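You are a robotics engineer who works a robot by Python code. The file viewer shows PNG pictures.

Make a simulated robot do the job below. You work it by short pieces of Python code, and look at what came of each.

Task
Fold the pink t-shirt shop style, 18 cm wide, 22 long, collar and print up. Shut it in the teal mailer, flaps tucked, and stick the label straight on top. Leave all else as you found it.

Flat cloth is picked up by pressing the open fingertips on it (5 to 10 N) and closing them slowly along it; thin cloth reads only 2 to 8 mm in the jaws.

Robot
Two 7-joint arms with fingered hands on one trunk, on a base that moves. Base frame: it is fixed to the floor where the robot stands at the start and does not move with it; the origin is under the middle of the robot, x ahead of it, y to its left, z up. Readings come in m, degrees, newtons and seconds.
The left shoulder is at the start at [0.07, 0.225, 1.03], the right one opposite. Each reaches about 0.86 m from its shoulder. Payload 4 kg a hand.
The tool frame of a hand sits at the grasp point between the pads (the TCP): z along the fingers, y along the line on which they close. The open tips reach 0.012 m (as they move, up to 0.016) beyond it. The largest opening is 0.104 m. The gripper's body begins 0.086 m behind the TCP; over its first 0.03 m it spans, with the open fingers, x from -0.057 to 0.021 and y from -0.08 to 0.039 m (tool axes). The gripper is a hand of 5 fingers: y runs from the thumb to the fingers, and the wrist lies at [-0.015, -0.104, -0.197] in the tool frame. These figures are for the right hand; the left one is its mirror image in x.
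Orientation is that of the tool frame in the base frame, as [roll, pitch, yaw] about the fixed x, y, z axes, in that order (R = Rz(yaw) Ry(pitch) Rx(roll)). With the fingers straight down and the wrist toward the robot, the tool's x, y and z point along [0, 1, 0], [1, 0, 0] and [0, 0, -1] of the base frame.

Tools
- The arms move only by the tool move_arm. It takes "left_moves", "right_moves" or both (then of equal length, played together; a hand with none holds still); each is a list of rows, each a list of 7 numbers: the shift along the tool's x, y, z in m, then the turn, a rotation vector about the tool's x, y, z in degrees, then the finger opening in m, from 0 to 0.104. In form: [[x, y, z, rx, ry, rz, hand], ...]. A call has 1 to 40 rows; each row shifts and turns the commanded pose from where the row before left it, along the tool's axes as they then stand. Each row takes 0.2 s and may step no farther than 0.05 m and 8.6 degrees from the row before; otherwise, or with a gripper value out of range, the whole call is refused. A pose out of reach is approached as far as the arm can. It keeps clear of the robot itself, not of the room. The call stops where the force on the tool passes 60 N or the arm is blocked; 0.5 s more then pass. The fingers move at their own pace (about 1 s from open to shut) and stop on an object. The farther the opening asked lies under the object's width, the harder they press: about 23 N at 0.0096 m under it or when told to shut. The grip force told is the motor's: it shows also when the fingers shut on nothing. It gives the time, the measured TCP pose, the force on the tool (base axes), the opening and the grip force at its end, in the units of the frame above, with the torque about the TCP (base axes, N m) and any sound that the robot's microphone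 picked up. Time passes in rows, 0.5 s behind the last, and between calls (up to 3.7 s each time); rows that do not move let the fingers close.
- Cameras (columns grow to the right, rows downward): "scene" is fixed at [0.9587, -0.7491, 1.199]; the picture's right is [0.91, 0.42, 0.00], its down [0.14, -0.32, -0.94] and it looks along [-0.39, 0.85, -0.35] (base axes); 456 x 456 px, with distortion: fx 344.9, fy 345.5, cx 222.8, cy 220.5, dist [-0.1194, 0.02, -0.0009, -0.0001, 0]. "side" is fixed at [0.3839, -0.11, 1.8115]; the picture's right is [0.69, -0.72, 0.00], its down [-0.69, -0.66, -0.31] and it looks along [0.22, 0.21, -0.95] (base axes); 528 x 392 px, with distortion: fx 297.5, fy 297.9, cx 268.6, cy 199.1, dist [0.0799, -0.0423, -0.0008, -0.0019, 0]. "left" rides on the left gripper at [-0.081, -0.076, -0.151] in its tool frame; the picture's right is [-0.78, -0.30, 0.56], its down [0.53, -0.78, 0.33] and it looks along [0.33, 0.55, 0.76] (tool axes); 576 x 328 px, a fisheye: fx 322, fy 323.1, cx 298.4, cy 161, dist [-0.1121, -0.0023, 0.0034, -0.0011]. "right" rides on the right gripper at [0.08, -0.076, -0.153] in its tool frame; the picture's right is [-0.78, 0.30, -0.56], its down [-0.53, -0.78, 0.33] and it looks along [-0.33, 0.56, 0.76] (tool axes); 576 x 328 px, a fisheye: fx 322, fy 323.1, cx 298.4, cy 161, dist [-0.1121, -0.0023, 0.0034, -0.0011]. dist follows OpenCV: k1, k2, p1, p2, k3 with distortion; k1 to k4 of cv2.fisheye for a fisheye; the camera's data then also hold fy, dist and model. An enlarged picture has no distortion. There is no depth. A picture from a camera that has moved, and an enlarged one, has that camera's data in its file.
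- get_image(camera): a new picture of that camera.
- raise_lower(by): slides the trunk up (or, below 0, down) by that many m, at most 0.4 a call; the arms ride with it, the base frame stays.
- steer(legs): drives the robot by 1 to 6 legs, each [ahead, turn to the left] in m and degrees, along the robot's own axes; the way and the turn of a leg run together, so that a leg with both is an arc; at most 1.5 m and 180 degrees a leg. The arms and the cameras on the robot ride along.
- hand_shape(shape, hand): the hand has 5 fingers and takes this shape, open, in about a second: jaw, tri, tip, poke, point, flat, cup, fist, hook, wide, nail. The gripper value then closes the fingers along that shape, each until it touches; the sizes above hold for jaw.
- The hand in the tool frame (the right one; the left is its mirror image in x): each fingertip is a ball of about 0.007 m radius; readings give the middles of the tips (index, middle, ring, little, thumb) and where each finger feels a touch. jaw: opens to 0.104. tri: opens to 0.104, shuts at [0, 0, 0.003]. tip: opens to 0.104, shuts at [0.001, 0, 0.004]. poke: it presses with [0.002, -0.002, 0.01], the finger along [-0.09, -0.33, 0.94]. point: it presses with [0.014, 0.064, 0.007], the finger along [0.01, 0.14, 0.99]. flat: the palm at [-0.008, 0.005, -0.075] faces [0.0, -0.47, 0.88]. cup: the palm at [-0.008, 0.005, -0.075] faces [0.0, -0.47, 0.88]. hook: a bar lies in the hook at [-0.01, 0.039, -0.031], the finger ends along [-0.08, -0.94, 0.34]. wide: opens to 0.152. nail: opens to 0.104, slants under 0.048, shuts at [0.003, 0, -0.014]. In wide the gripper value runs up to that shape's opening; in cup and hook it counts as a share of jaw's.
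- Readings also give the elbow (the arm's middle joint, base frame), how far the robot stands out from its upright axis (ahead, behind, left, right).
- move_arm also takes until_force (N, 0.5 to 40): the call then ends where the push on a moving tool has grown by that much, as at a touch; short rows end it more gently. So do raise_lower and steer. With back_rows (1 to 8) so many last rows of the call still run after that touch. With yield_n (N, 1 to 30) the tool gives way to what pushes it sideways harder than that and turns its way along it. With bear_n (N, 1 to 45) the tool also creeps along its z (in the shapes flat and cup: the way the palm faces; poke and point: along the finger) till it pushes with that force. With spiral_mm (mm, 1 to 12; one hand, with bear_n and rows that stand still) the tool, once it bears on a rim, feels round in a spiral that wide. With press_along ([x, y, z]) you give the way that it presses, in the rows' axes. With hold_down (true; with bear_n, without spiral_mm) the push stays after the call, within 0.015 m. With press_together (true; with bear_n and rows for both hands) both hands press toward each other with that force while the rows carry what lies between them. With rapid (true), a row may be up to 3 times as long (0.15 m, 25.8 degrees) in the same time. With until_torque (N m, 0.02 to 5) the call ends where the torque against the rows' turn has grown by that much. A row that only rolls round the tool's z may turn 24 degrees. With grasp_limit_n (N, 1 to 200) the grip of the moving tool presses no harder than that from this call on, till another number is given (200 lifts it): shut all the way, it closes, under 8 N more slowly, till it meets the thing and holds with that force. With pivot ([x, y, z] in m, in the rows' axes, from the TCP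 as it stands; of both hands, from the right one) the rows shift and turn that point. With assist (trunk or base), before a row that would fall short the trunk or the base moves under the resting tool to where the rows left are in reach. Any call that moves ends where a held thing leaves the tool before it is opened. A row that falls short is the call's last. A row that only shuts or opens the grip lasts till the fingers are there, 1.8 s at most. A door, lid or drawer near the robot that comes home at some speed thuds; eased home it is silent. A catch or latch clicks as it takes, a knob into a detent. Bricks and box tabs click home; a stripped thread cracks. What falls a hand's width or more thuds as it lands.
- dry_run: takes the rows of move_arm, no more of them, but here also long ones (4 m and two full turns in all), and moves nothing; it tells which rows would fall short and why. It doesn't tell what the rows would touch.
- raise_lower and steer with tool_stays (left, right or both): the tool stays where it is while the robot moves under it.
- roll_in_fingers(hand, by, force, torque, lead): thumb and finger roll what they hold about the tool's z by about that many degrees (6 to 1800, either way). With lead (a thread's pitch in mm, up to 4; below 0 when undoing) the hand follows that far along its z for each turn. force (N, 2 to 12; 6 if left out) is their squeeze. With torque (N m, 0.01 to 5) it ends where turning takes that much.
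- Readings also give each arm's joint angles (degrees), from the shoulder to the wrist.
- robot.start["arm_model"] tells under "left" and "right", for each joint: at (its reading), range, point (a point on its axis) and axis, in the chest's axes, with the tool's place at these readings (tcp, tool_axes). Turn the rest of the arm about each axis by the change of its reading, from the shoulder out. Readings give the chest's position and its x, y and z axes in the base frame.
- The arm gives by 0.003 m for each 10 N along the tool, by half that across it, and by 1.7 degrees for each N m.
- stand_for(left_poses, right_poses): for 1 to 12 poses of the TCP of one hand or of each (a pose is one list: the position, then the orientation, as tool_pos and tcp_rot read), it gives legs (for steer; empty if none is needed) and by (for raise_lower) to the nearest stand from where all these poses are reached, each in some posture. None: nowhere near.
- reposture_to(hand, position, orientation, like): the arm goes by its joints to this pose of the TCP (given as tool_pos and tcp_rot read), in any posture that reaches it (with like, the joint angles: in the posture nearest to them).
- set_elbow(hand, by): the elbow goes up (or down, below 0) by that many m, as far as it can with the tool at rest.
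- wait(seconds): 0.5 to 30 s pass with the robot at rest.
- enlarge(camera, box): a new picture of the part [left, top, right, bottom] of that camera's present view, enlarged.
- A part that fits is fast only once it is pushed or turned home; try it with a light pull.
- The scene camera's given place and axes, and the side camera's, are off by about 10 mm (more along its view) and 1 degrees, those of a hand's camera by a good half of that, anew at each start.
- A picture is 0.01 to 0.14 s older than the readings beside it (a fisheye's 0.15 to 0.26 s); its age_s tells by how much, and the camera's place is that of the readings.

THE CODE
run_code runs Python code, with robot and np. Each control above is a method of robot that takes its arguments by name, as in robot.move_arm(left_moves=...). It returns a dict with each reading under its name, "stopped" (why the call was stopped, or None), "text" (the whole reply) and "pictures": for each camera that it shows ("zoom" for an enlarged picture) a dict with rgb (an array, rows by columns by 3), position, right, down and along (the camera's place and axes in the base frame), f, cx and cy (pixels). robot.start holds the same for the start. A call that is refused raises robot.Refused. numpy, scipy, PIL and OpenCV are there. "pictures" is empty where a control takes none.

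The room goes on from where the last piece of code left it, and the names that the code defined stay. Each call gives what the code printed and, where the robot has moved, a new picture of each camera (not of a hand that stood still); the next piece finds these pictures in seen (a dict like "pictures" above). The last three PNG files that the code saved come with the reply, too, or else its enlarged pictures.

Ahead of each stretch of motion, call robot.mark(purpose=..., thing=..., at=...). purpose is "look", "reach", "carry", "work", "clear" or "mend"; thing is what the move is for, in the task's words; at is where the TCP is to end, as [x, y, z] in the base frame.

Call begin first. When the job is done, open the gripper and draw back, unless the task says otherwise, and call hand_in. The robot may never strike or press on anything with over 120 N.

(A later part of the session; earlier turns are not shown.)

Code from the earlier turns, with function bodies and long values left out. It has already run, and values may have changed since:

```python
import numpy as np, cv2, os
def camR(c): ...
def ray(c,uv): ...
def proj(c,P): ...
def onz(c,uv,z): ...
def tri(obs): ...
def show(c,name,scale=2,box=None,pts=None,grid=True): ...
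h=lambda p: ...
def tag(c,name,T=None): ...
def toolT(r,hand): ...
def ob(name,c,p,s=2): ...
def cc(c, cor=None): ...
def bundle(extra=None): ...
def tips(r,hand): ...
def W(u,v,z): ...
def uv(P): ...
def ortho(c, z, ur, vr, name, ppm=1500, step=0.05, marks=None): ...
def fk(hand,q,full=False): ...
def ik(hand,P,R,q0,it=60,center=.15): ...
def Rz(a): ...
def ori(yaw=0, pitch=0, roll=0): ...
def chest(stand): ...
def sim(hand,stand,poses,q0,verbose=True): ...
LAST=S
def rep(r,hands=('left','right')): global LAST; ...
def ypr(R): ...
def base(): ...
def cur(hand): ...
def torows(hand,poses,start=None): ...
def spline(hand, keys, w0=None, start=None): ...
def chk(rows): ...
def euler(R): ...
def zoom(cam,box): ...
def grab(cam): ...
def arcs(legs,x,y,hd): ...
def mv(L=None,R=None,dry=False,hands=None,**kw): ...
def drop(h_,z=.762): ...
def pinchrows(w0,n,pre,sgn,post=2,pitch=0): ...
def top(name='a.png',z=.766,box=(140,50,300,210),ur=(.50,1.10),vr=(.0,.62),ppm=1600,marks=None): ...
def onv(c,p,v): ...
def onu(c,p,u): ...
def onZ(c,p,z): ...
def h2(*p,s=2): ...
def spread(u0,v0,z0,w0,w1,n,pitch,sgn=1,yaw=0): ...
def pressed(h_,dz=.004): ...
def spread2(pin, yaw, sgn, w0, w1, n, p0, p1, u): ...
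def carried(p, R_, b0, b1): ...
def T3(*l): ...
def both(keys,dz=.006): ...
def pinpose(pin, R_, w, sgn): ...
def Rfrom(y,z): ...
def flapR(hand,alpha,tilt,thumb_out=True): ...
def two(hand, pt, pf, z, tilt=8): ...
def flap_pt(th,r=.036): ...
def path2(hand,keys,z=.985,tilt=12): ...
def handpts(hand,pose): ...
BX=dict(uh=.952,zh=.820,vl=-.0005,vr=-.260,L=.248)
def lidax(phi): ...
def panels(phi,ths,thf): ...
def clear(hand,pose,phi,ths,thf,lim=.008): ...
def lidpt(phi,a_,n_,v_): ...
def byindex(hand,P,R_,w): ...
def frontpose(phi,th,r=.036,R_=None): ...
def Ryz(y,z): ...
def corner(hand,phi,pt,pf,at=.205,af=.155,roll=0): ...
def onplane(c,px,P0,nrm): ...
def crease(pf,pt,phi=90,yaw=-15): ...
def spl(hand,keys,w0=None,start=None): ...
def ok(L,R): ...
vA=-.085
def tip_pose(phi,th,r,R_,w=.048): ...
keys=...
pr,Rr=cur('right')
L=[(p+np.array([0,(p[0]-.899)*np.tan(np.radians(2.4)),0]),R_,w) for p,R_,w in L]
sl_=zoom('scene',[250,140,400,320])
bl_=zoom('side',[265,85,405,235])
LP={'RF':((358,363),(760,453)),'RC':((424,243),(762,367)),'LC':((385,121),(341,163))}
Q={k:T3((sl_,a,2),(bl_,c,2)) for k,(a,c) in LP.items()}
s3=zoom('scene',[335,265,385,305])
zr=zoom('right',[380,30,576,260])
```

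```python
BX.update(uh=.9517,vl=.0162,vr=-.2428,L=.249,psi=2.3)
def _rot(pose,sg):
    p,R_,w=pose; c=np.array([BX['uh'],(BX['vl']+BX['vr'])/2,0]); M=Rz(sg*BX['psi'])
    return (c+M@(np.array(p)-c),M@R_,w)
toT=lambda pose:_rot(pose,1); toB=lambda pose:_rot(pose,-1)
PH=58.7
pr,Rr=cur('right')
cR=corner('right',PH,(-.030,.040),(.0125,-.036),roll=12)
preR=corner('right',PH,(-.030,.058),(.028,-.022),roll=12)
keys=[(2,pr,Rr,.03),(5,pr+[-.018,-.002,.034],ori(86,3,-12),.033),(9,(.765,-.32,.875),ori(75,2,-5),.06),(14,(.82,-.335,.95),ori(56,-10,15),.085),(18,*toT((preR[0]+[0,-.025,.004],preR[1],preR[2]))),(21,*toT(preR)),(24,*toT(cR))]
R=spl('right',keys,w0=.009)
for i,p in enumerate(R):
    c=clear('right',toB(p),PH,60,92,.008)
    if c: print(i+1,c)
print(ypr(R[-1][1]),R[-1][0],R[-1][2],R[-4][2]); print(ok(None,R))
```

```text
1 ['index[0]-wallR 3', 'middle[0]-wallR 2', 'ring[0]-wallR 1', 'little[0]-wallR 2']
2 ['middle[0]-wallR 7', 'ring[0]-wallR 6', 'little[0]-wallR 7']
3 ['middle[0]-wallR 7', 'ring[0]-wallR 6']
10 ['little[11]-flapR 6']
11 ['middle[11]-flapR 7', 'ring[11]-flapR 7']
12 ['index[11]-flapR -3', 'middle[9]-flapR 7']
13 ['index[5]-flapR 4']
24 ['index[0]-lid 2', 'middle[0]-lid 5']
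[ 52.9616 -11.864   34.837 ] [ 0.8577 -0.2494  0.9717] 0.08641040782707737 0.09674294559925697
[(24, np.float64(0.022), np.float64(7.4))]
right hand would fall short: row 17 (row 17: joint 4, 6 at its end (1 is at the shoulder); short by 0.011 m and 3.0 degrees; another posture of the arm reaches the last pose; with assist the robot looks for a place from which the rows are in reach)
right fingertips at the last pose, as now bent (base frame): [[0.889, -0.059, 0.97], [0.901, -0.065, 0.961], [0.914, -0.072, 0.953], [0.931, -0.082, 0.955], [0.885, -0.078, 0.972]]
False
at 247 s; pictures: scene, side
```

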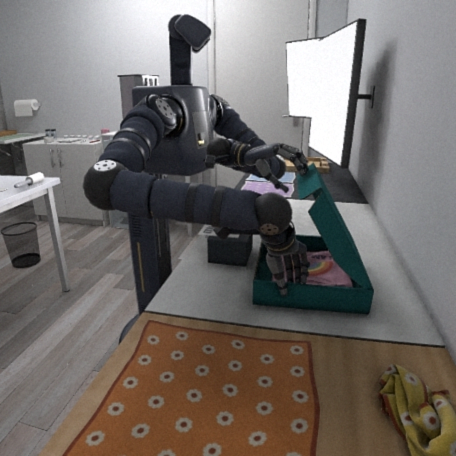

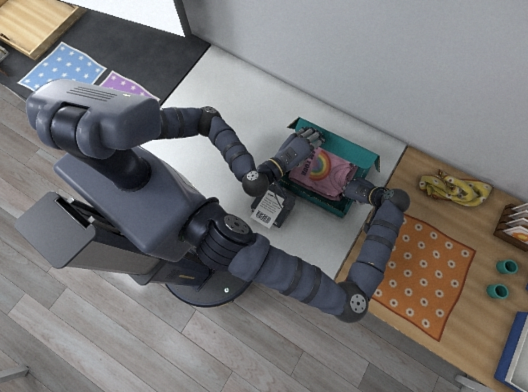

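```python
cR=corner('right',PH,(-.042,.039),(.0135,-.030),at=.205,af=.158,roll=26)
a_,n_=lidax(PH); off=lambda c,dn,do:(c[0]+n_*dn+np.array([0,-do,0]),c[1],c[2])
keys=[(2,pr,Rr,.03),(5,pr+[-.018,-.002,.034],ori(86,3,-12),.033),(9,(.76,-.325,.87),ori(70,2,-8),.045),(14,(.815,-.345,.945),ori(44,-12,8),.075),(17,*toT(off(cR,.016,.055))),(20,*toT(off(cR,.010,.012))),(23,*toT(cR))]
R=spl('right',keys,w0=.009)
for i,p in enumerate(R):
    c=clear('right',toB(p),PH,60,92,.010)
    if c and i>3: print(i+1,c)
print(ypr(R[-1][1]),R[-1][0],R[-1][2]); 
if ok(None,R):
    robot.mark(purpose='reach',thing='teal mailer lid',at=[float(x) for x in W(*R[-1][0])])
    mv(None,R,hands=('left','right'))
    sl_=zoom('scene',[250,140,400,320]); show(sl_,'a.png',2)
    bl_=zoom('side',[265,85,405,235]); show(bl_,'b.png',2)
```

```text
21 ['index[0]-lid 9']
22 ['index[0]-lid 6', 'thumb[0]-flapR 8']
23 ['index[0]-lid 2', 'middle[0]-lid 8', 'thumb[0]-flapR 6']
[46.1449 -6.4871 19.2955] [ 0.8516 -0.2519  0.9705] 0.08625093515773319
[(23, np.float64(0.03), np.float64(8.7))]
every row is in reach
right fingertips at the last pose, as now bent (base frame): [[0.885, -0.063, 0.967], [0.898, -0.07, 0.962], [0.913, -0.078, 0.958], [0.928, -0.089, 0.966], [0.879, -0.081, 0.969]]
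at 247 s; pictures: scene, side
```

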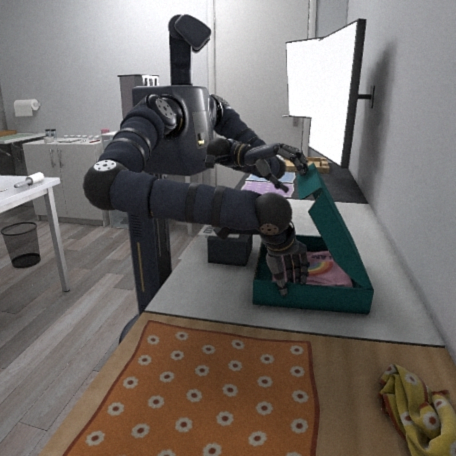

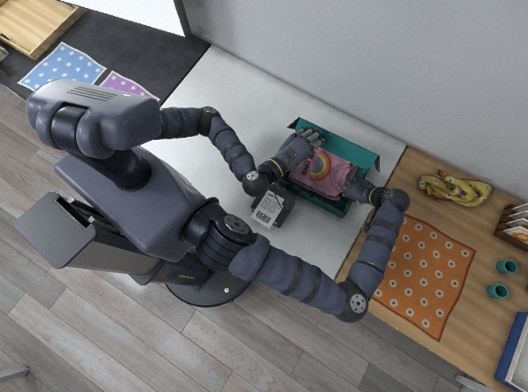

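```python
keys=[(n+(1 if n>=14 else 0),*k) for n,*k in keys]
R=spl('right',keys,w0=.009)
if ok(None,R):
    robot.mark(purpose='reach',thing='teal mailer lid',at=[float(x) for x in W(*R[-1][0])])
    mv(None,R,hands=('left','right'))
    sl_=zoom('scene',[250,140,400,320]); show(sl_,'a.png',2)
    bl_=zoom('side',[265,85,405,235]); show(bl_,'b.png',2)
```

```text
[(24, np.float64(0.031), np.float64(7.2))]
every row is in reach
right fingertips at the last pose, as now bent (base frame): [[0.885, -0.063, 0.968], [0.898, -0.07, 0.962], [0.913, -0.078, 0.958], [0.928, -0.089, 0.966], [0.879, -0.082, 0.969]]
[(24, np.float64(0.031), np.float64(7.2))]
t=253.5 stopped: None
l uvz [ 0.77   -0.0769  1.0013] ypr [-21.9  48.2   6. ] F [-1.6  1.1  4.9] w 0.0474 gf 0.1 q [  55  -15  -85  103  -31 -102   67]
r uvz [ 0.8521 -0.2522  0.9704] ypr [46.  -6.5 19.3] F [ 0.7 -2.8 -3.4] w 0.0877 gf 0.0 q [  67   51  -41   63   97 -100  -36]
  | left_touch: [-, [0.0159, 0.0293, 0.0123], -, -, -]
  | right_touch: [[0.0084, 0.0475, 0.0077], -, -, -, -]
  | right joints allow a turn about the tool's z of: [180.0, -30.0]
at 254 s; pictures: scene, right, side, a.png, b.png
```

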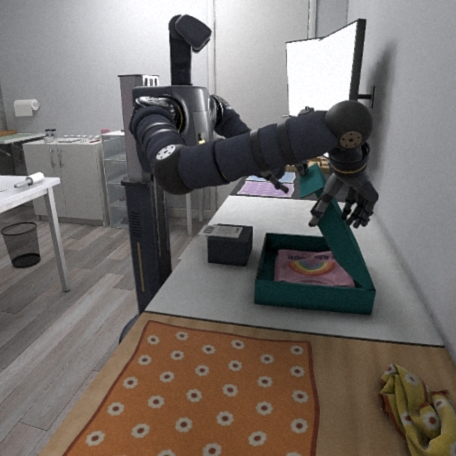

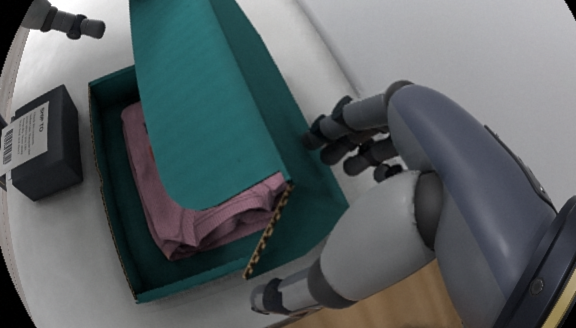

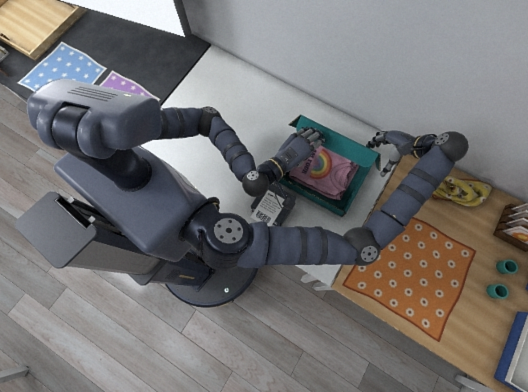

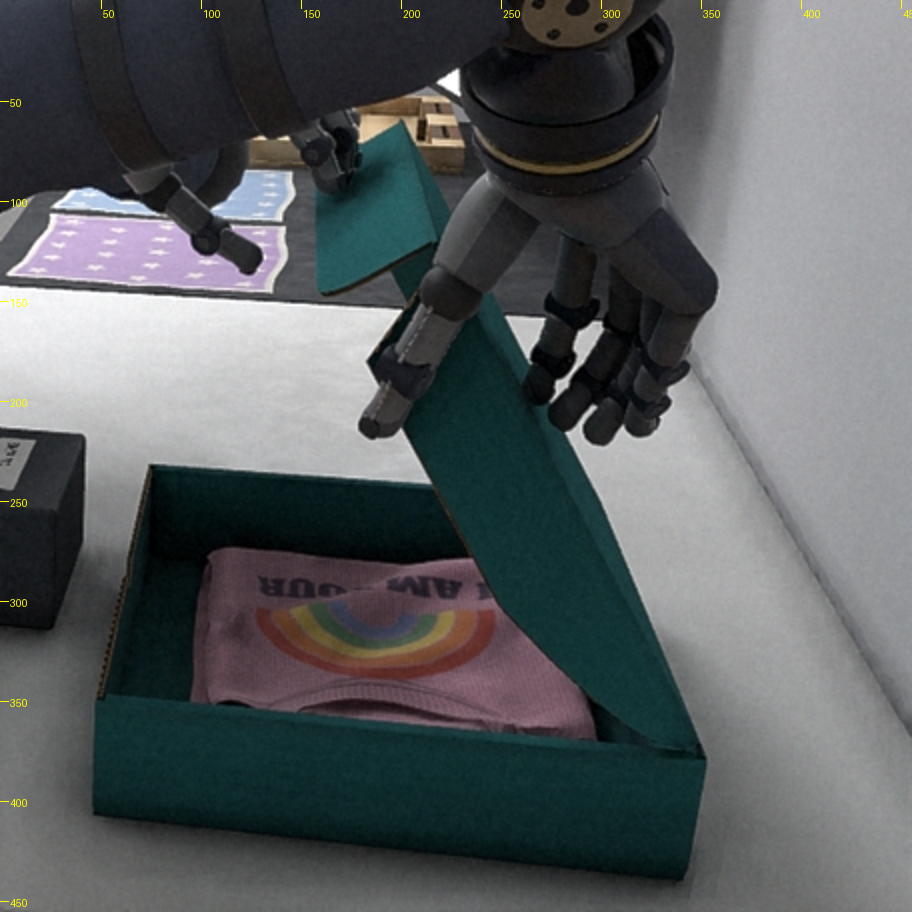

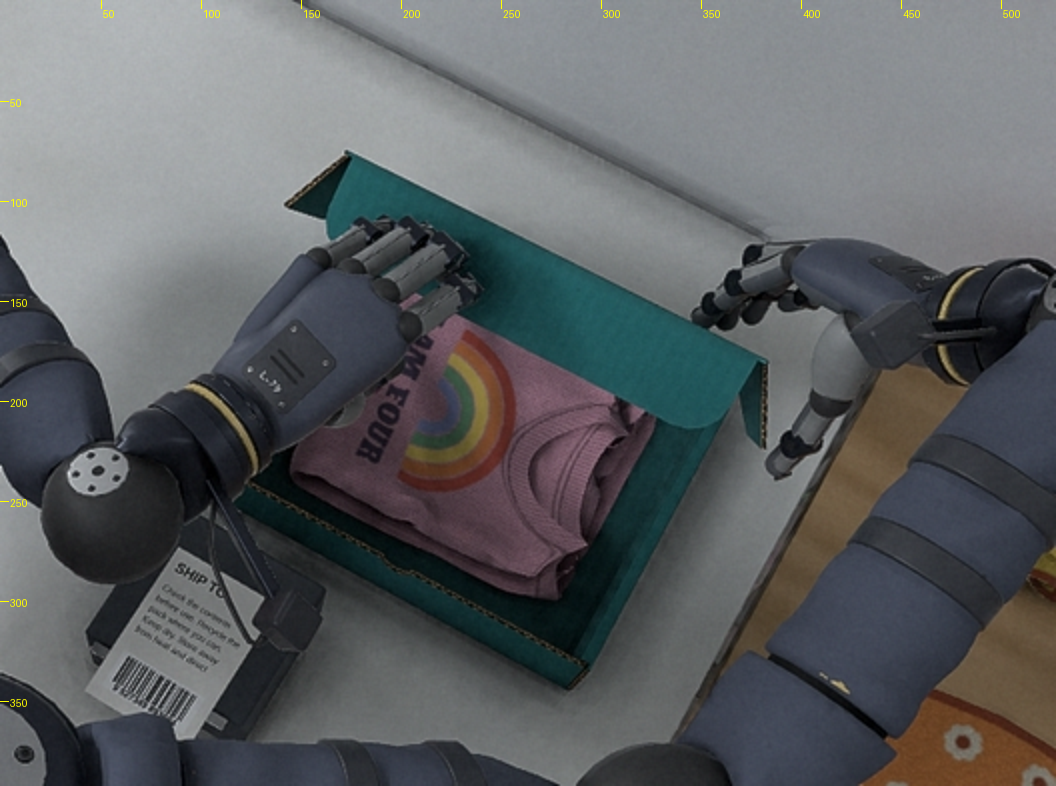

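```python
LP={'RF':((367,362),(764,446)),'RC':((435,243),(766,360)),'LC':((402,121),(347,151))}
Q={k:T3((sl_,a,2),(bl_,c,2)) for k,(a,c) in LP.items()}
for k in Q: print(k,Q[k])
FR=T3((sl_,(97,697),2),(bl_,(590,669),2))[0]; print('FR',FR,'RR',onZ(sl_,h2((706,759))[0],.82))
d=Q['RC'][0]-Q['LC'][0]; psi=np.degrees(np.arctan2(d[0],-d[1])); print('psi',psi)
def setbox(FR,psi):
    c=np.array(FR)+Rz(psi)@np.array([.2565,.1412,0]); BX.update(uh=c[0],vl=c[1]+.1295,vr=c[1]-.1295,psi=psi); print({k:round(float(v),4) for k,v in BX.items()})
setbox(FR,psi)
m=toB(((Q['RC'][0]+Q['LC'][0])/2,np.eye(3),0))[0]; PH=np.degrees(np.arctan2(m[2]-.82,BX['uh']-m[0])); print(m,PH)
a_,n_=lidax(PH); pl,Rl=cur('left')
offL=lambda c,dn,do:(c[0]+n_*dn+np.array([0,do,0]),c[1],c[2])
cL=corner('left',PH,(-.042,.039),(.0135,-.030),at=.205,af=.158,roll=18)
keys=[(3,pl+a_*.022-n_*.002,Rl,.05),(5,pl+a_*.042-n_*.008+[0,.012,0],ori(-24,44,4),.055),(10,(.775,.035,1.035),ori(-32,22,-6),.07),(15,(.825,.075,.995),ori(-41,0,-20),.085),(17,*toT(offL(cL,.016,.05))),(20,*toT(offL(cL,.010,.012))),(23,*toT(cL))]
L=spl('left',keys,w0=.047)
for i,p in enumerate(L):
    c=clear('left',toB(p),PH,60,55 if i>2 else 85,.010)
    if c: print(i+1,c)
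print(ypr(L[-1][1]),L[-1][0],L[-1][2]); print(ok(L,None))
```

```text
RF (array([ 0.8092, -0.2729,  0.991 ]), array([0.0011, 0.0011]))
RC (array([ 0.8319, -0.2472,  1.0336]), array([0.0008, 0.0008]))
LC (array([0.8258, 0.0112, 1.0338]), array([0.0003, 0.0003]))
FR [ 0.7045 -0.2636  0.8222] RR [[ 0.9599 -0.256   0.82  ]]
psi 1.3523194761641395
{'uh': 0.9576, 'zh': 0.82, 'vl': 0.0131, 'vr': -0.2459, 'L': 0.249, 'psi': 1.3523}
[ 0.8288 -0.115   1.0337] 58.932179355954794
1 ['index[0]-front 4', 'middle[0]-front 3', 'ring[0]-front 5']
4 ['index[0]-front 5', 'middle[0]-front 4', 'ring[0]-front 8']
6 ['middle[0]-front 9']
7 ['index[0]-front 8', 'middle[0]-front 9']
8 ['index[0]-front 7', 'middle[0]-front 7']
9 ['index[0]-front 6', 'middle[0]-front 6']
10 ['index[0]-front 5']
11 ['index[0]-lid 8', 'index[0]-front 6']
12 ['index[0]-lid 8']
21 ['index[0]-lid 10']
22 ['index[0]-lid 7', 'thumb[0]-flapL 8']
23 ['index[0]-lid 3', 'middle[0]-lid 7', 'thumb[0]-flapL 6']
[-42.5111  -6.6545 -27.4574] [0.8498 0.0159 0.9708] 0.08625093515773308
[(23, np.float64(0.026), np.float64(6.3))]
every row is in reach
left fingertips at the last pose, as now bent (base frame): [[0.853, 0.167, 0.963], [0.86, 0.18, 0.955], [0.869, 0.194, 0.951], [0.881, 0.209, 0.954], [0.802, 0.204, 0.969]]
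True
at 254 s; pictures: scene, side
```

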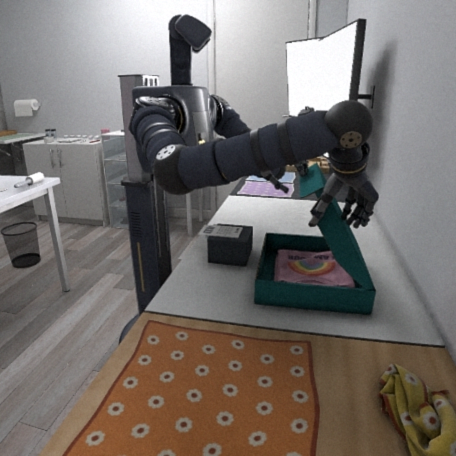

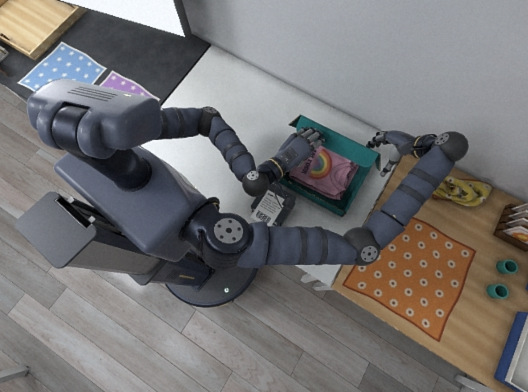

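```python
keys=[(3,pl+a_*.024-n_*.002,Rl,.05),(5,pl+a_*.050-n_*.006+[0,.012,0],ori(-24,44,4),.055),(10,(.775,.04,1.048),ori(-32,22,-6),.07),(15,(.828,.08,1.0),ori(-41,0,-20),.085),(17,*toT(offL(cL,.018,.05)))]
L=spl('left',keys,w0=.047)
if ok(L,None):
    robot.mark(purpose='reach',thing='teal mailer lid',at=[float(x) for x in W(*toT(cL)[0])])
    mv(L,None,hands=('left','right'))
    sl_=zoom('scene',[250,140,400,320]); show(sl_,'a.png',2)
    bl_=zoom('side',[265,85,405,235]); show(bl_,'b.png',2)
```

```text
[(17, np.float64(0.028), np.float64(6.0))]
every row is in reach
left fingertips at the last pose, as now bent (base frame): [[0.857, 0.219, 0.972], [0.864, 0.233, 0.964], [0.872, 0.246, 0.96], [0.884, 0.261, 0.963], [0.806, 0.256, 0.978]]
[(17, np.float64(0.028), np.float64(6.0))]
t=257.4 stopped: None
l uvz [0.8658 0.0671 0.9762] ypr [-42.6  -7.3 -27.9] F [-0.4  2.9  4.3] w 0.0848 gf 0.0 q [ 63  16 -49  92  70 -82  37]
r uvz [ 0.8528 -0.2525  0.9699] ypr [46.  -6.5 19.4] F [ 1.3 -0.7 -2.2] w 0.087 gf 0.0 q [  67   51  -41   63   97 -100  -36]
  | right_touch: [[0.0083, 0.0466, 0.008], -, -, -, -]
  | left joints allow a turn about the tool's z of: [110.0, -130.0]
at 257 s; pictures: scene, left, side, a.png, b.png
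```

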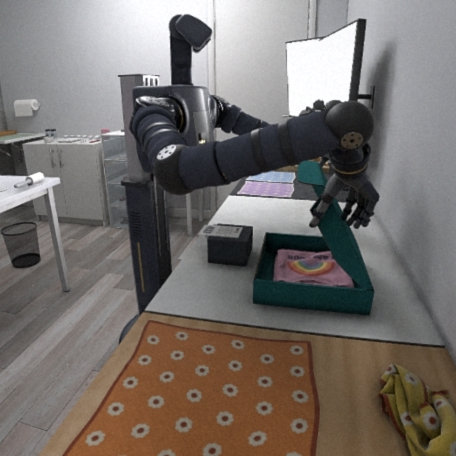

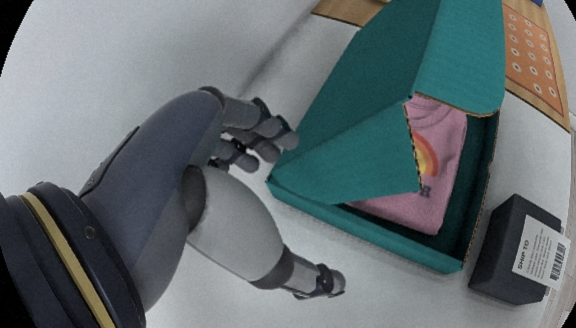

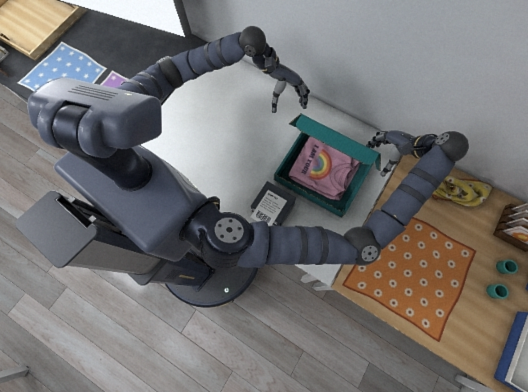

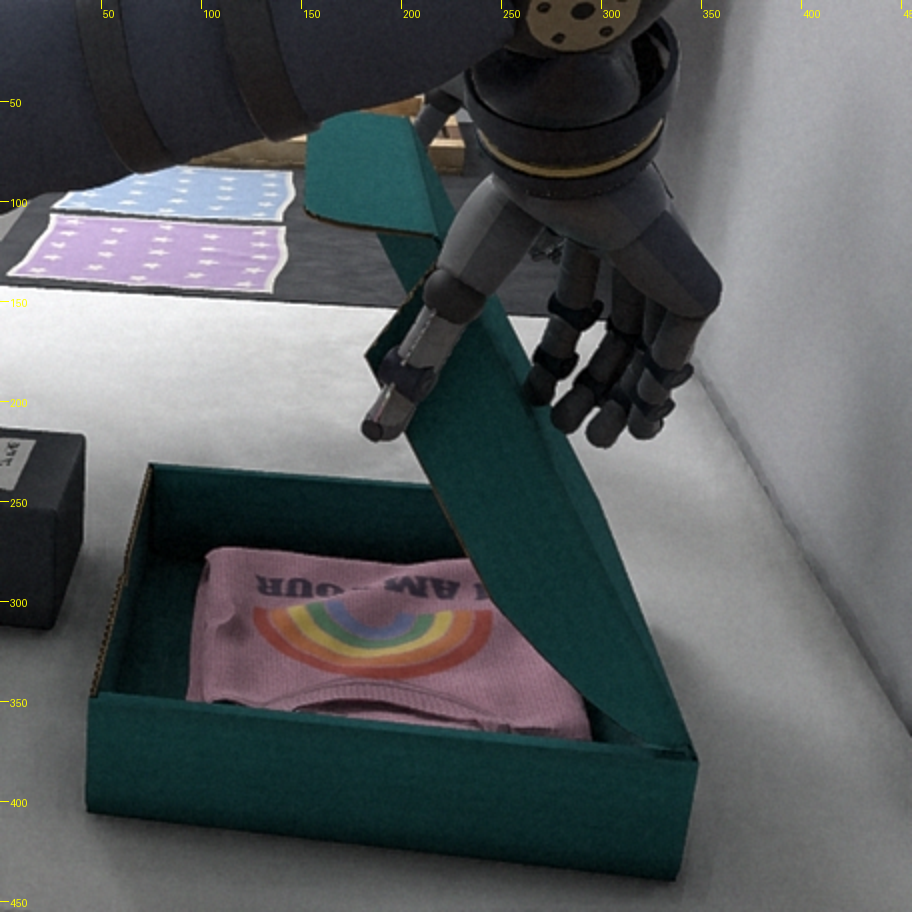

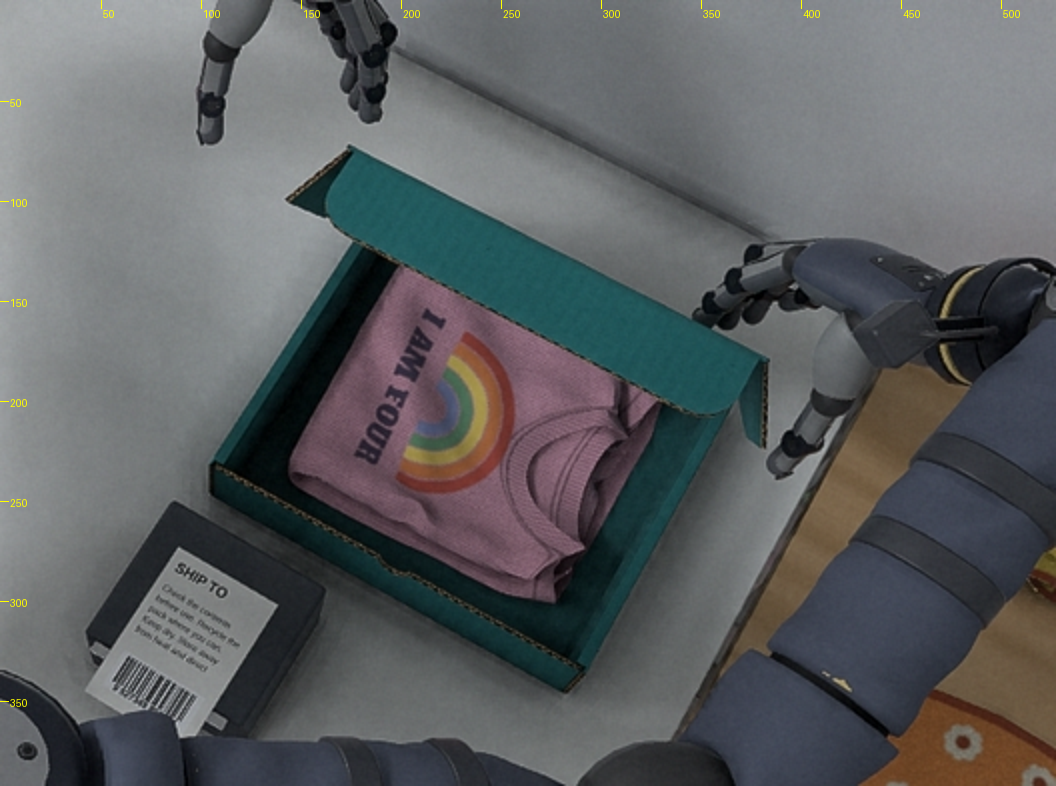

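```python
LP={'RF':((364,355),(765,446)),'RC':((439,238),(768,359)),'LC':((411,117),(350,145))}
Q={k:T3((sl_,a,2),(bl_,c,2)) for k,(a,c) in LP.items()}
for k in Q: print(k,Q[k])
FR=T3((sl_,(91,695),2),(bl_,(587,672),2))[0]; FL=T3((sl_,(149,464),2),(bl_,(209,462),2))[0]; print('FR',FR,'FL',FL,'RR',onZ(sl_,h2((699,762))[0],.82))
d=Q['RC'][0]-Q['LC'][0]; psi=np.degrees(np.arctan2(d[0],-d[1])); d2=FR-FL; print('psi',psi,np.degrees(np.arctan2(d2[0],-d2[1])))
c=(Q['RC'][0]+Q['LC'][0])/2; f=(FR+FL)/2; print(c,f)
uh=f[0]+.2555; vc=c[1]+(uh-c[0])*np.tan(np.radians(psi)); BX.update(uh=uh,vl=vc+.1295,vr=vc-.1295,psi=psi); print(BX)
PH=np.degrees(np.arctan2(c[2]-.82,uh-c[0])); print(PH)
a_,n_=lidax(PH)
def grip(h_,phi,th,roll,r=.031): return toT(corner(h_,phi,flap_pt(th,r),(.0108+.006*np.sin(np.radians(roll)),-.031),at=.203,af=.158,roll=roll))
cL=corner('left',PH,(-.042,.039),(.0128,-.030),at=.205,af=.158,roll=18)
pr,Rr=cur('right')
L=spl('left',[(3,*toT(offL(cL,.010,.012))),(6,*toT(cL)),(9,*grip('left',PH+1.5,58,17,.034)),(15,*grip('left',PH+2.5,100,10))])
R=spl('right',[(6,pr,Rr,.0865),(9,*grip('right',PH+1.5,58,24,.034)),(15,*grip('right',PH+2.5,100,10))],w0=.0865)
for i in (8,11,14): print(i,clear('left',toB(L[i]),PH+(1.5,2,2.5)[(i-8)//3],(60,79,100)[(i-8)//3],52),clear('right',toB(R[i]),PH+(1.5,2,2.5)[(i-8)//3],(60,79,100)[(i-8)//3],52))
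print(ok(L,R))
```

```text
RF (array([ 0.8079, -0.2731,  0.9938]), array([0.0011, 0.0011]))
RC (array([ 0.8326, -0.2477,  1.0354]), array([0.0001, 0.0001]))
LC (array([0.8297, 0.0114, 1.0357]), array([0.0004, 0.0004]))
FR [ 0.7017 -0.2628  0.8224] FL [0.6973 0.0225 0.8196] RR [[ 0.9567 -0.2591  0.82  ]]
psi 0.6412613766501408 0.8835662296870641
[ 0.8312 -0.1182  1.0356] [ 0.6995 -0.1201  0.821 ]
{'uh': np.float64(0.9550000000000001), 'zh': 0.82, 'vl': np.float64(0.012736202238517957), 'vr': np.float64(-0.24626379776148205), 'L': 0.249, 'psi': np.float64(0.6412613766501408)}
60.11933003240859
8 ['index[0]-lid 2', 'middle[0]-lid 6', 'thumb[0]-flapL 3'] ['index[0]-lid 2', 'middle[0]-lid 8', 'thumb[0]-flapR 3']
11 ['index[0]-lid 1', 'middle[0]-lid 4', 'thumb[0]-flapL 3'] ['index[0]-lid 1', 'middle[0]-lid 6', 'thumb[0]-flapR 2']
14 ['index[0]-lid 2', 'middle[0]-lid 4', 'thumb[9]-lid 7', 'thumb[0]-flapL 1'] ['index[0]-lid 2', 'middle[0]-lid 4', 'thumb[9]-lid 7', 'thumb[0]-flapR 1']
[(15, np.float64(0.016), np.float64(4.7)), (15, np.float64(0.009), np.float64(4.5))]
every row is in reach
left fingertips at the last pose, as now bent (base frame): [[0.889, 0.153, 0.964], [0.892, 0.168, 0.957], [0.896, 0.184, 0.954], [0.905, 0.202, 0.962], [0.798, 0.189, 0.989]]
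right fingertips at the last pose, as now bent (base frame): [[0.925, -0.016, 0.963], [0.934, -0.029, 0.956], [0.946, -0.041, 0.953], [0.958, -0.056, 0.961], [0.858, -0.088, 0.989]]
True
at 257 s; pictures: scene, side
```

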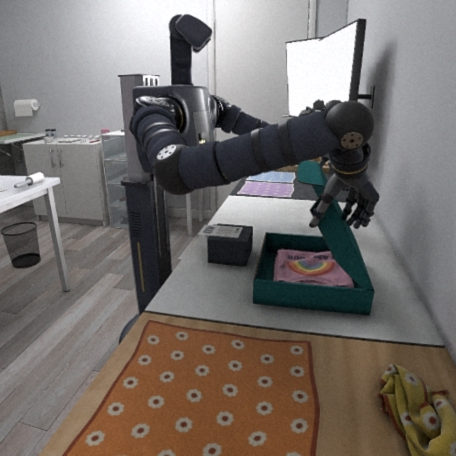

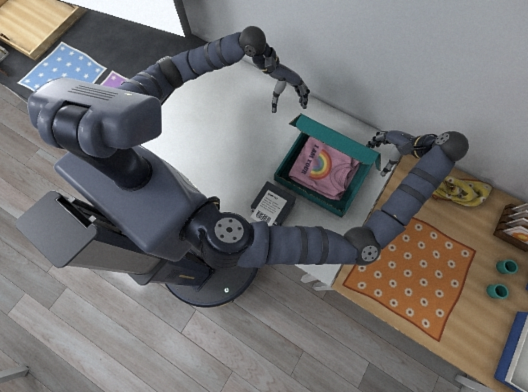

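```python
robot.mark(purpose='work',thing='teal mailer side flaps',at=[float(x) for x in W(*R[-1][0])])
mv(L,R); print('asked',L[-1][2],R[-1][2],L[-1][0],R[-1][0])
sl_=zoom('scene',[250,140,400,320]); show(sl_,'a.png',2)
bl_=zoom('side',[265,85,405,235]); show(bl_,'b.png',2)
```

```text
[(15, np.float64(0.016), np.float64(4.7)), (15, np.float64(0.009), np.float64(4.5))]
t=260.8 stopped: None
l uvz [ 0.8628 -0.0006  0.9788] ypr [-30.1 -15.4 -24.6] F [1.4 4.2 1.4] w 0.0602 gf 0.0 q [ 70   4 -56  82  62 -87  54]
r uvz [ 0.8653 -0.2354  0.9789] ypr [ 31.4 -16.1  24.7] F [-0.2 -4.5 -2.7] w 0.0589 gf 0.1 q [  70   48  -43   62   92 -101  -16]
  | left_touch: [-, -, -, -, [-0.0023, -0.0376, 0.0052]]
  | right_touch: [-, -, -, -, [0.0022, -0.0329, 0.0048]]
  | left joints allow a turn about the tool's z of: [100.0, -80.0]
  | right joints allow a turn about the tool's z of: [140.0, -40.0]
asked 0.05830649219293971 0.05830649219293969 [ 0.8629 -0.0008  0.9782] [ 0.8655 -0.2347  0.9782]
at 261 s; pictures: scene, right, left, side, a.png, b.png
```

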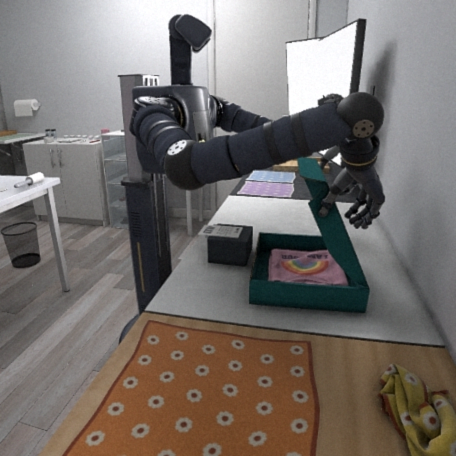

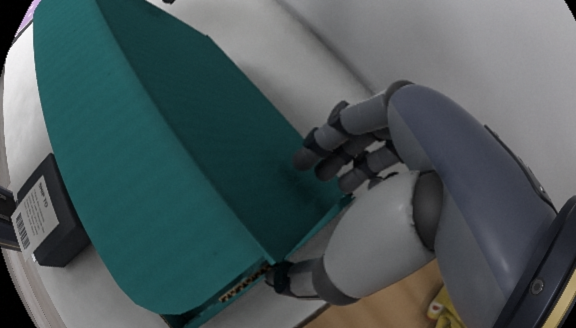

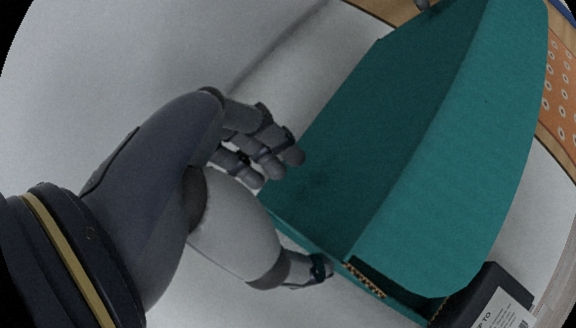

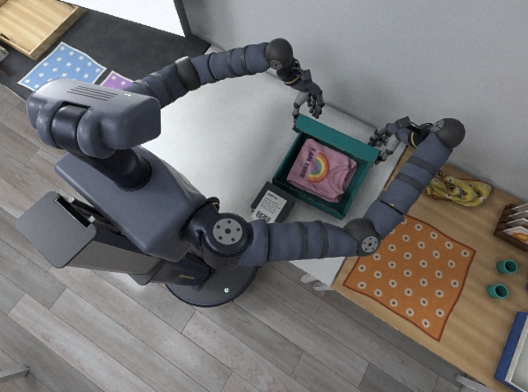

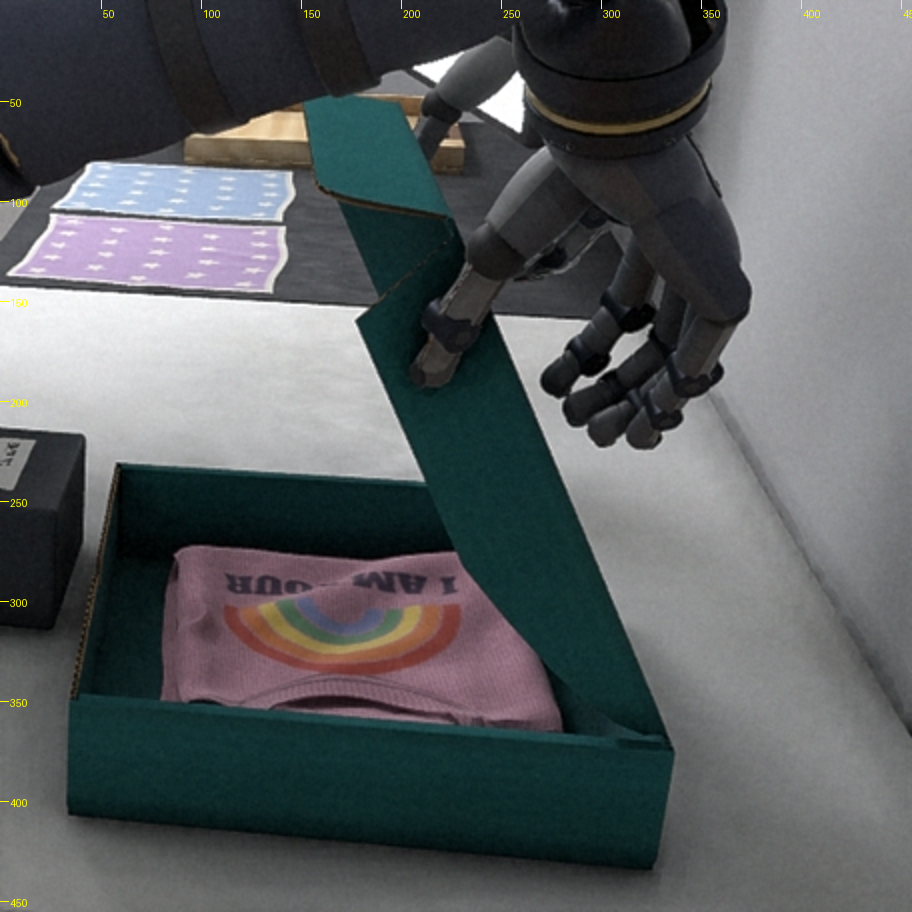

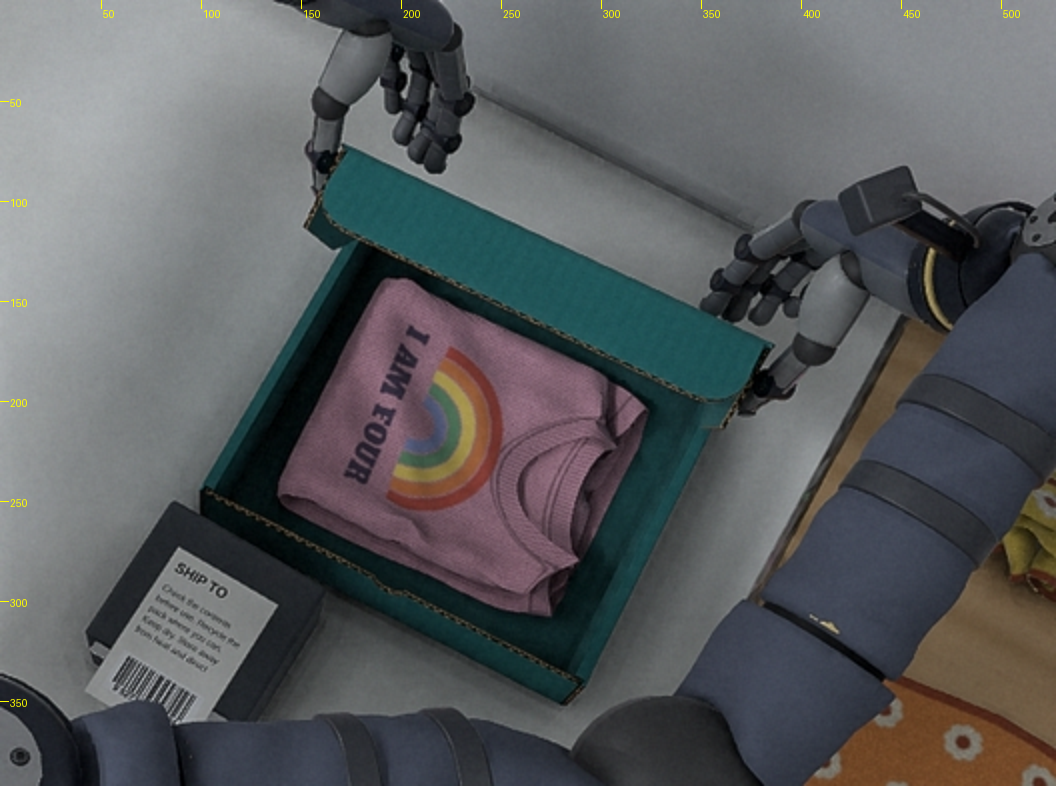

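```python
LP={'RF':((356,320),(725,428)),'RC':((453,219),(773,344)),'LC':((399,103),(345,144))}
Q={k:T3((sl_,a,2),(bl_,c,2)) for k,(a,c) in LP.items()}
for k in Q: print(k,Q[k])
FR=T3((sl_,(71,699),2),(bl_,(584,685),2))[0]; FL=T3((sl_,(116,464),2),(bl_,(201,487),2))[0]; print('FR',FR,'FL',FL,'RR',onZ(sl_,h2((675,751))[0],.82))
d=Q['RC'][0]-Q['LC'][0]; psi=np.degrees(np.arctan2(d[0],-d[1])); d2=FR-FL; print('psi',psi,np.degrees(np.arctan2(d2[0],-d2[1])))
c=(Q['RC'][0]+Q['LC'][0])/2; f=(FR+FL)/2; print(c,f)
uh=f[0]+.2555; vc=c[1]+(uh-c[0])*np.tan(np.radians(psi)); BX.update(uh=uh,vl=vc+.1295,vr=vc-.1295,psi=psi); print(BX)
PH=np.degrees(np.arctan2(c[2]-.82,uh-c[0])); print(PH)
def inlid(P,phi):
    q=toB((P,np.eye(3),0))[0]-np.array([BX['uh'],0,BX['zh']]); a,n=lidax(phi); return np.array([q@a,q@n,q[1]-BX['vl'],BX['vr']-q[1]]).round(4)
print('RF',inlid(Q['RF'][0],PH))
zl=zoom('left',[250,190,450,328]); show(zl,'a.png',2)
zr=zoom('right',[150,190,350,328]); show(zr,'b.png',2)
for h_ in ('left','right'):
    t=tips(LAST,h_); print(h_,'index',inlid(uv(t[0]),PH),'thumb',inlid(uv(t[4]),PH))
```

```text
RF (array([ 0.8036, -0.2487,  1.0001]), array([0.0002, 0.0002]))
RC (array([ 0.8374, -0.2455,  1.0428]), array([0.0002, 0.0002]))
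LC (array([0.8235, 0.0121, 1.0432]), array([0.0002, 0.0002]))
FR [ 0.6933 -0.2654  0.8209] FL [0.6783 0.0173 0.8202] RR [[ 0.9484 -0.2522  0.82  ]]
psi 3.0886635405146263 3.03725333135053
[ 0.8305 -0.1167  1.043 ] [ 0.6858 -0.1241  0.8206]
{'uh': np.float64(0.9413), 'zh': 0.82, 'vl': np.float64(0.01878142468944101), 'vr': np.float64(-0.240218575310559), 'L': 0.249, 'psi': np.float64(3.0886635405146263)}
63.56870904210066
RF [ 0.2258 -0.0496 -0.2599  0.0009]
left index [ 0.1533  0.0228 -0.04   -0.219 ] thumb [ 0.1951 -0.0206  0.0079 -0.2669]
right index [ 0.157   0.0139 -0.2277 -0.0313] thumb [ 0.1978 -0.0275 -0.2686  0.0096]
at 261 s; pictures: a.png, b.png
```

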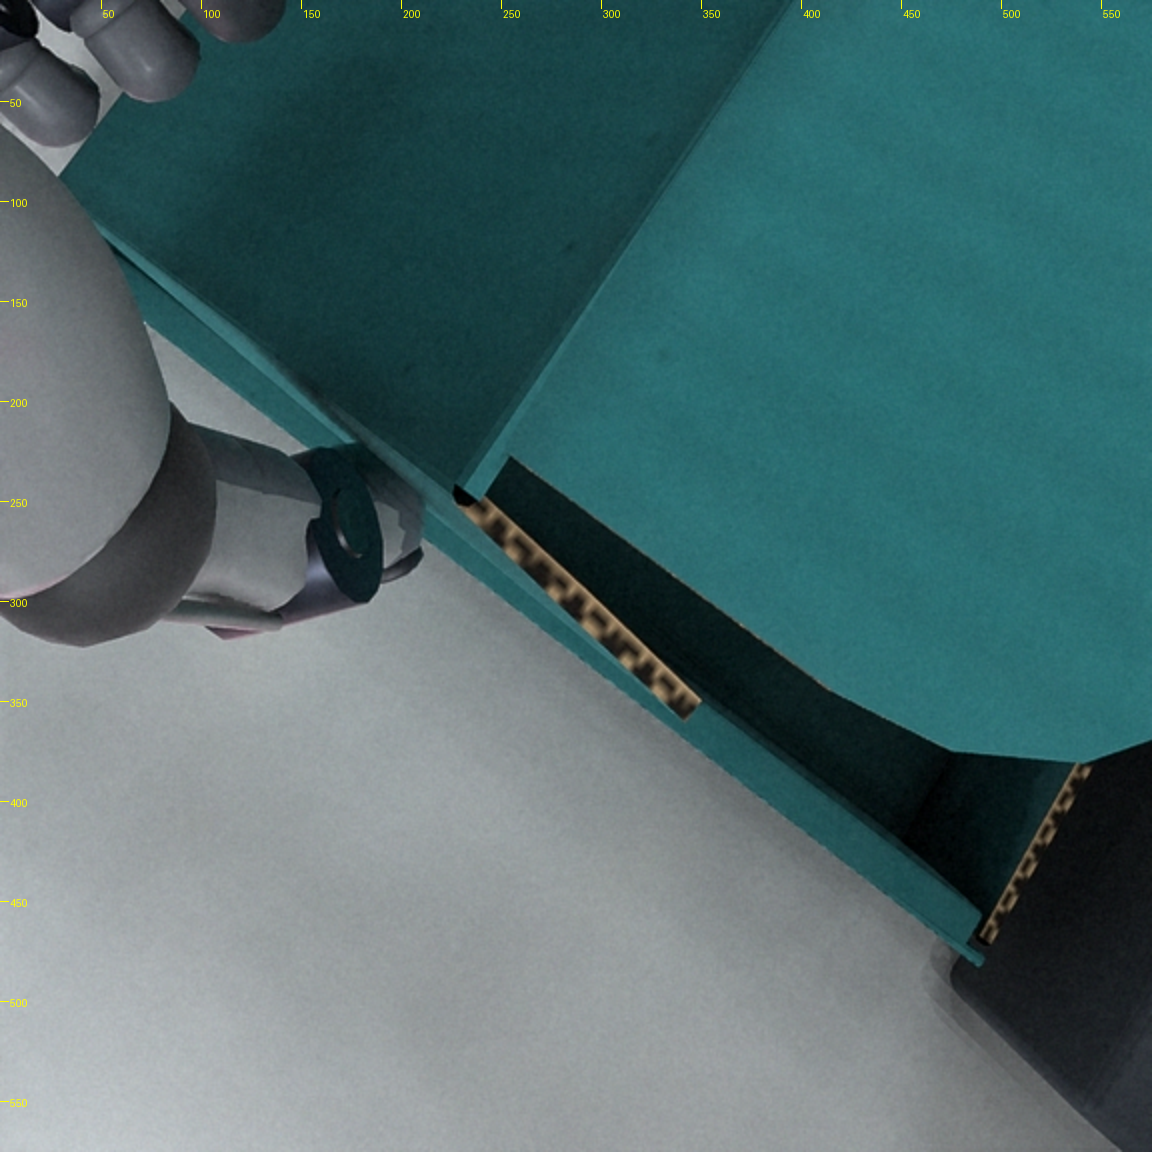

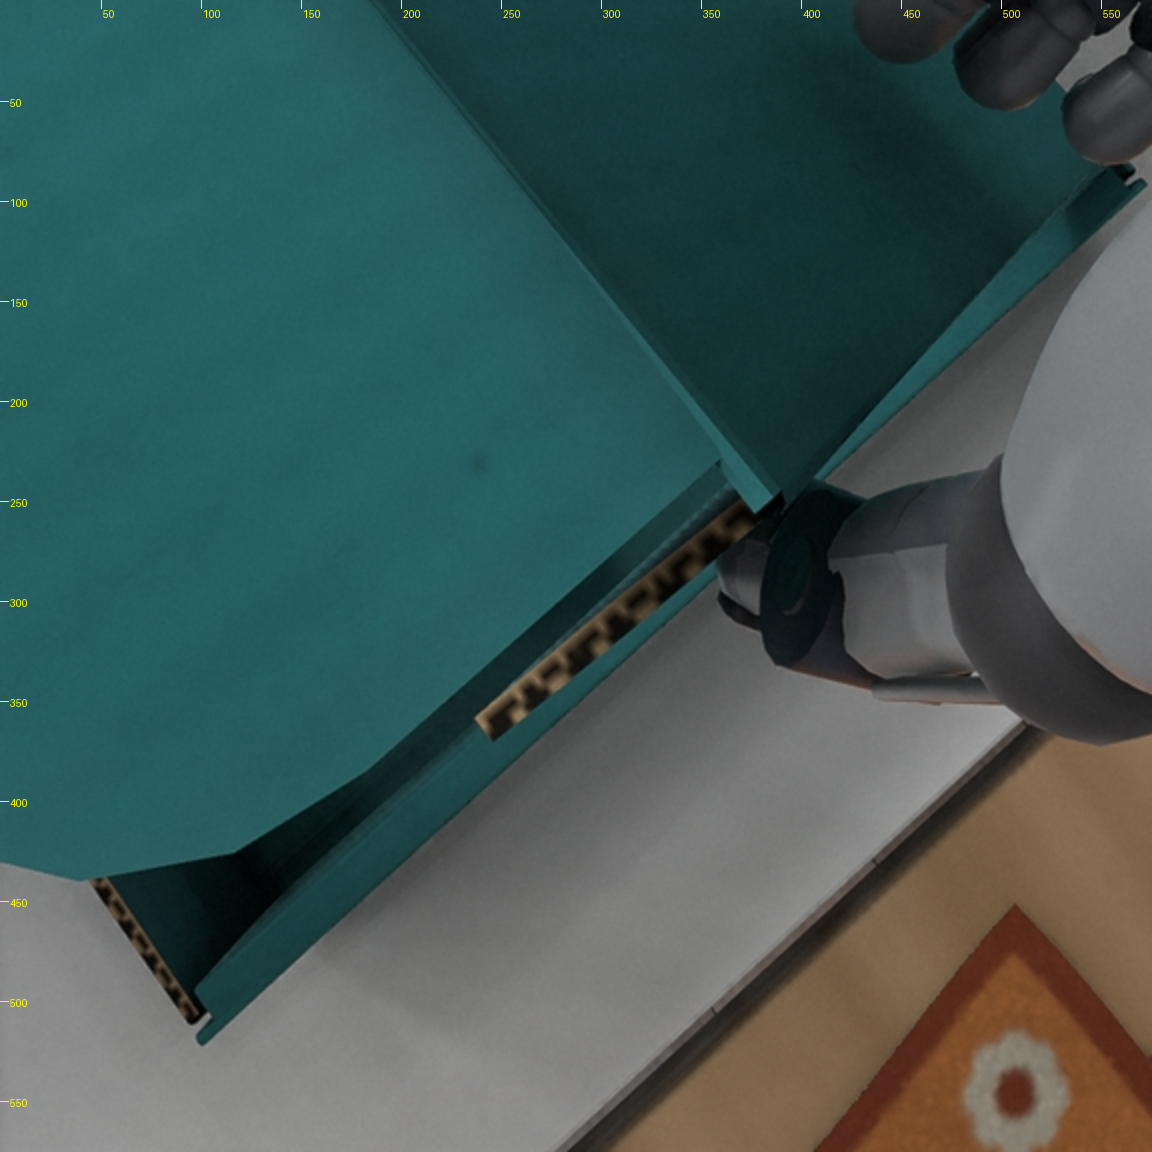

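```python
B0=dict(BX); 
GP={'left':dict(pt=(-.021,.004),pf=(.0125,-.037),at=.195,af=.153),'right':dict(pt=(-.0275,.0055),pf=(.012,-.032),at=.198,af=.156)}
def grip2(h_,phi,k,roll=8):
    # k: 0 = tray where it is, 1 = tray where it is to end
    vc0=(B0['vl']+B0['vr'])/2; vc=vc0+(-.118-vc0)*k
    BX.update(uh=B0['uh']+(.957-B0['uh'])*k,vl=vc+.1295,vr=vc-.1295,psi=B0['psi']*(1-k))
    return toT(corner(h_,phi,roll=roll,**GP[h_]))
L=spl('left',[(3,*grip2('left',PH-.5,0,9)),(7,*grip2('left',55,.3)),(11,*grip2('left',45,.6))],w0=.058)
R=spl('right',[(3,*grip2('right',PH-.5,0,9)),(7,*grip2('right',55,.3)),(11,*grip2('right',45,.6))],w0=.058)
print(clear('left',toB(L[-1]),45,97,52),clear('right',toB(R[-1]),45,97,52),L[-1][2],R[-1][2])
if ok(L,R):
    robot.mark(purpose='work',thing='teal mailer lid',at=[float(x) for x in W(*R[-1][0])])
    mv(L,R)
    sl_=zoom('scene',[240,170,390,320]); show(sl_,'a.png',2)
    zl=zoom('left',[200,150,480,328]); show(zl,'b.png',2)
    zr=zoom('right',[120,150,400,328]); show(zr,'c.png',2)
```

```text
['index[0]-lid 2', 'middle[0]-lid 4', 'thumb[5]-lid 4', 'thumb[0]-flapL -2'] ['index[0]-lid 2', 'middle[0]-lid 4', 'thumb[0]-flapR 0'] 0.05358143236126327 0.05477863040218228
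[(11, np.float64(0.007), np.float64(4.6)), (11, np.float64(0.008), np.float64(3.3))]
every row is in reach
left fingertips at the last pose, as now bent (base frame): [[0.837, 0.142, 0.938], [0.843, 0.156, 0.932], [0.85, 0.172, 0.929], [0.86, 0.187, 0.934], [0.771, 0.181, 0.942]]
right fingertips at the last pose, as now bent (base frame): [[0.873, -0.032, 0.938], [0.886, -0.042, 0.933], [0.898, -0.054, 0.931], [0.911, -0.066, 0.938], [0.83, -0.09, 0.938]]
[(11, np.float64(0.007), np.float64(4.6)), (11, np.float64(0.008), np.float64(3.3))]
t=263.5 stopped: None
l uvz [ 0.8216 -0.0033  0.9437] ypr [-36.4  -5.1 -21.9] F [-1.   4.5  5.9] w 0.0522 gf 0.0 q [ 63   9 -60  97  54 -80  53]
r uvz [ 0.8229 -0.2349  0.9426] ypr [34.3 -1.3 20.2] F [-0.5 -3.2 -2.7] w 0.0541 gf 0.0 q [ 50  62 -34  82 103 -84 -24]
  | left_touch: [-, -, -, -, [-0.0038, -0.0292, 0.0042]]
  | right_touch: [-, -, -, -, [0.0046, -0.0302, 0.0035]]
  | left joints allow a turn about the tool's z of: [130.0, -120.0]
  | right joints allow a turn about the tool's z of: [190.0, -60.0]
at 263 s; pictures: scene, right, left, side, a.png, b.png, c.png
```

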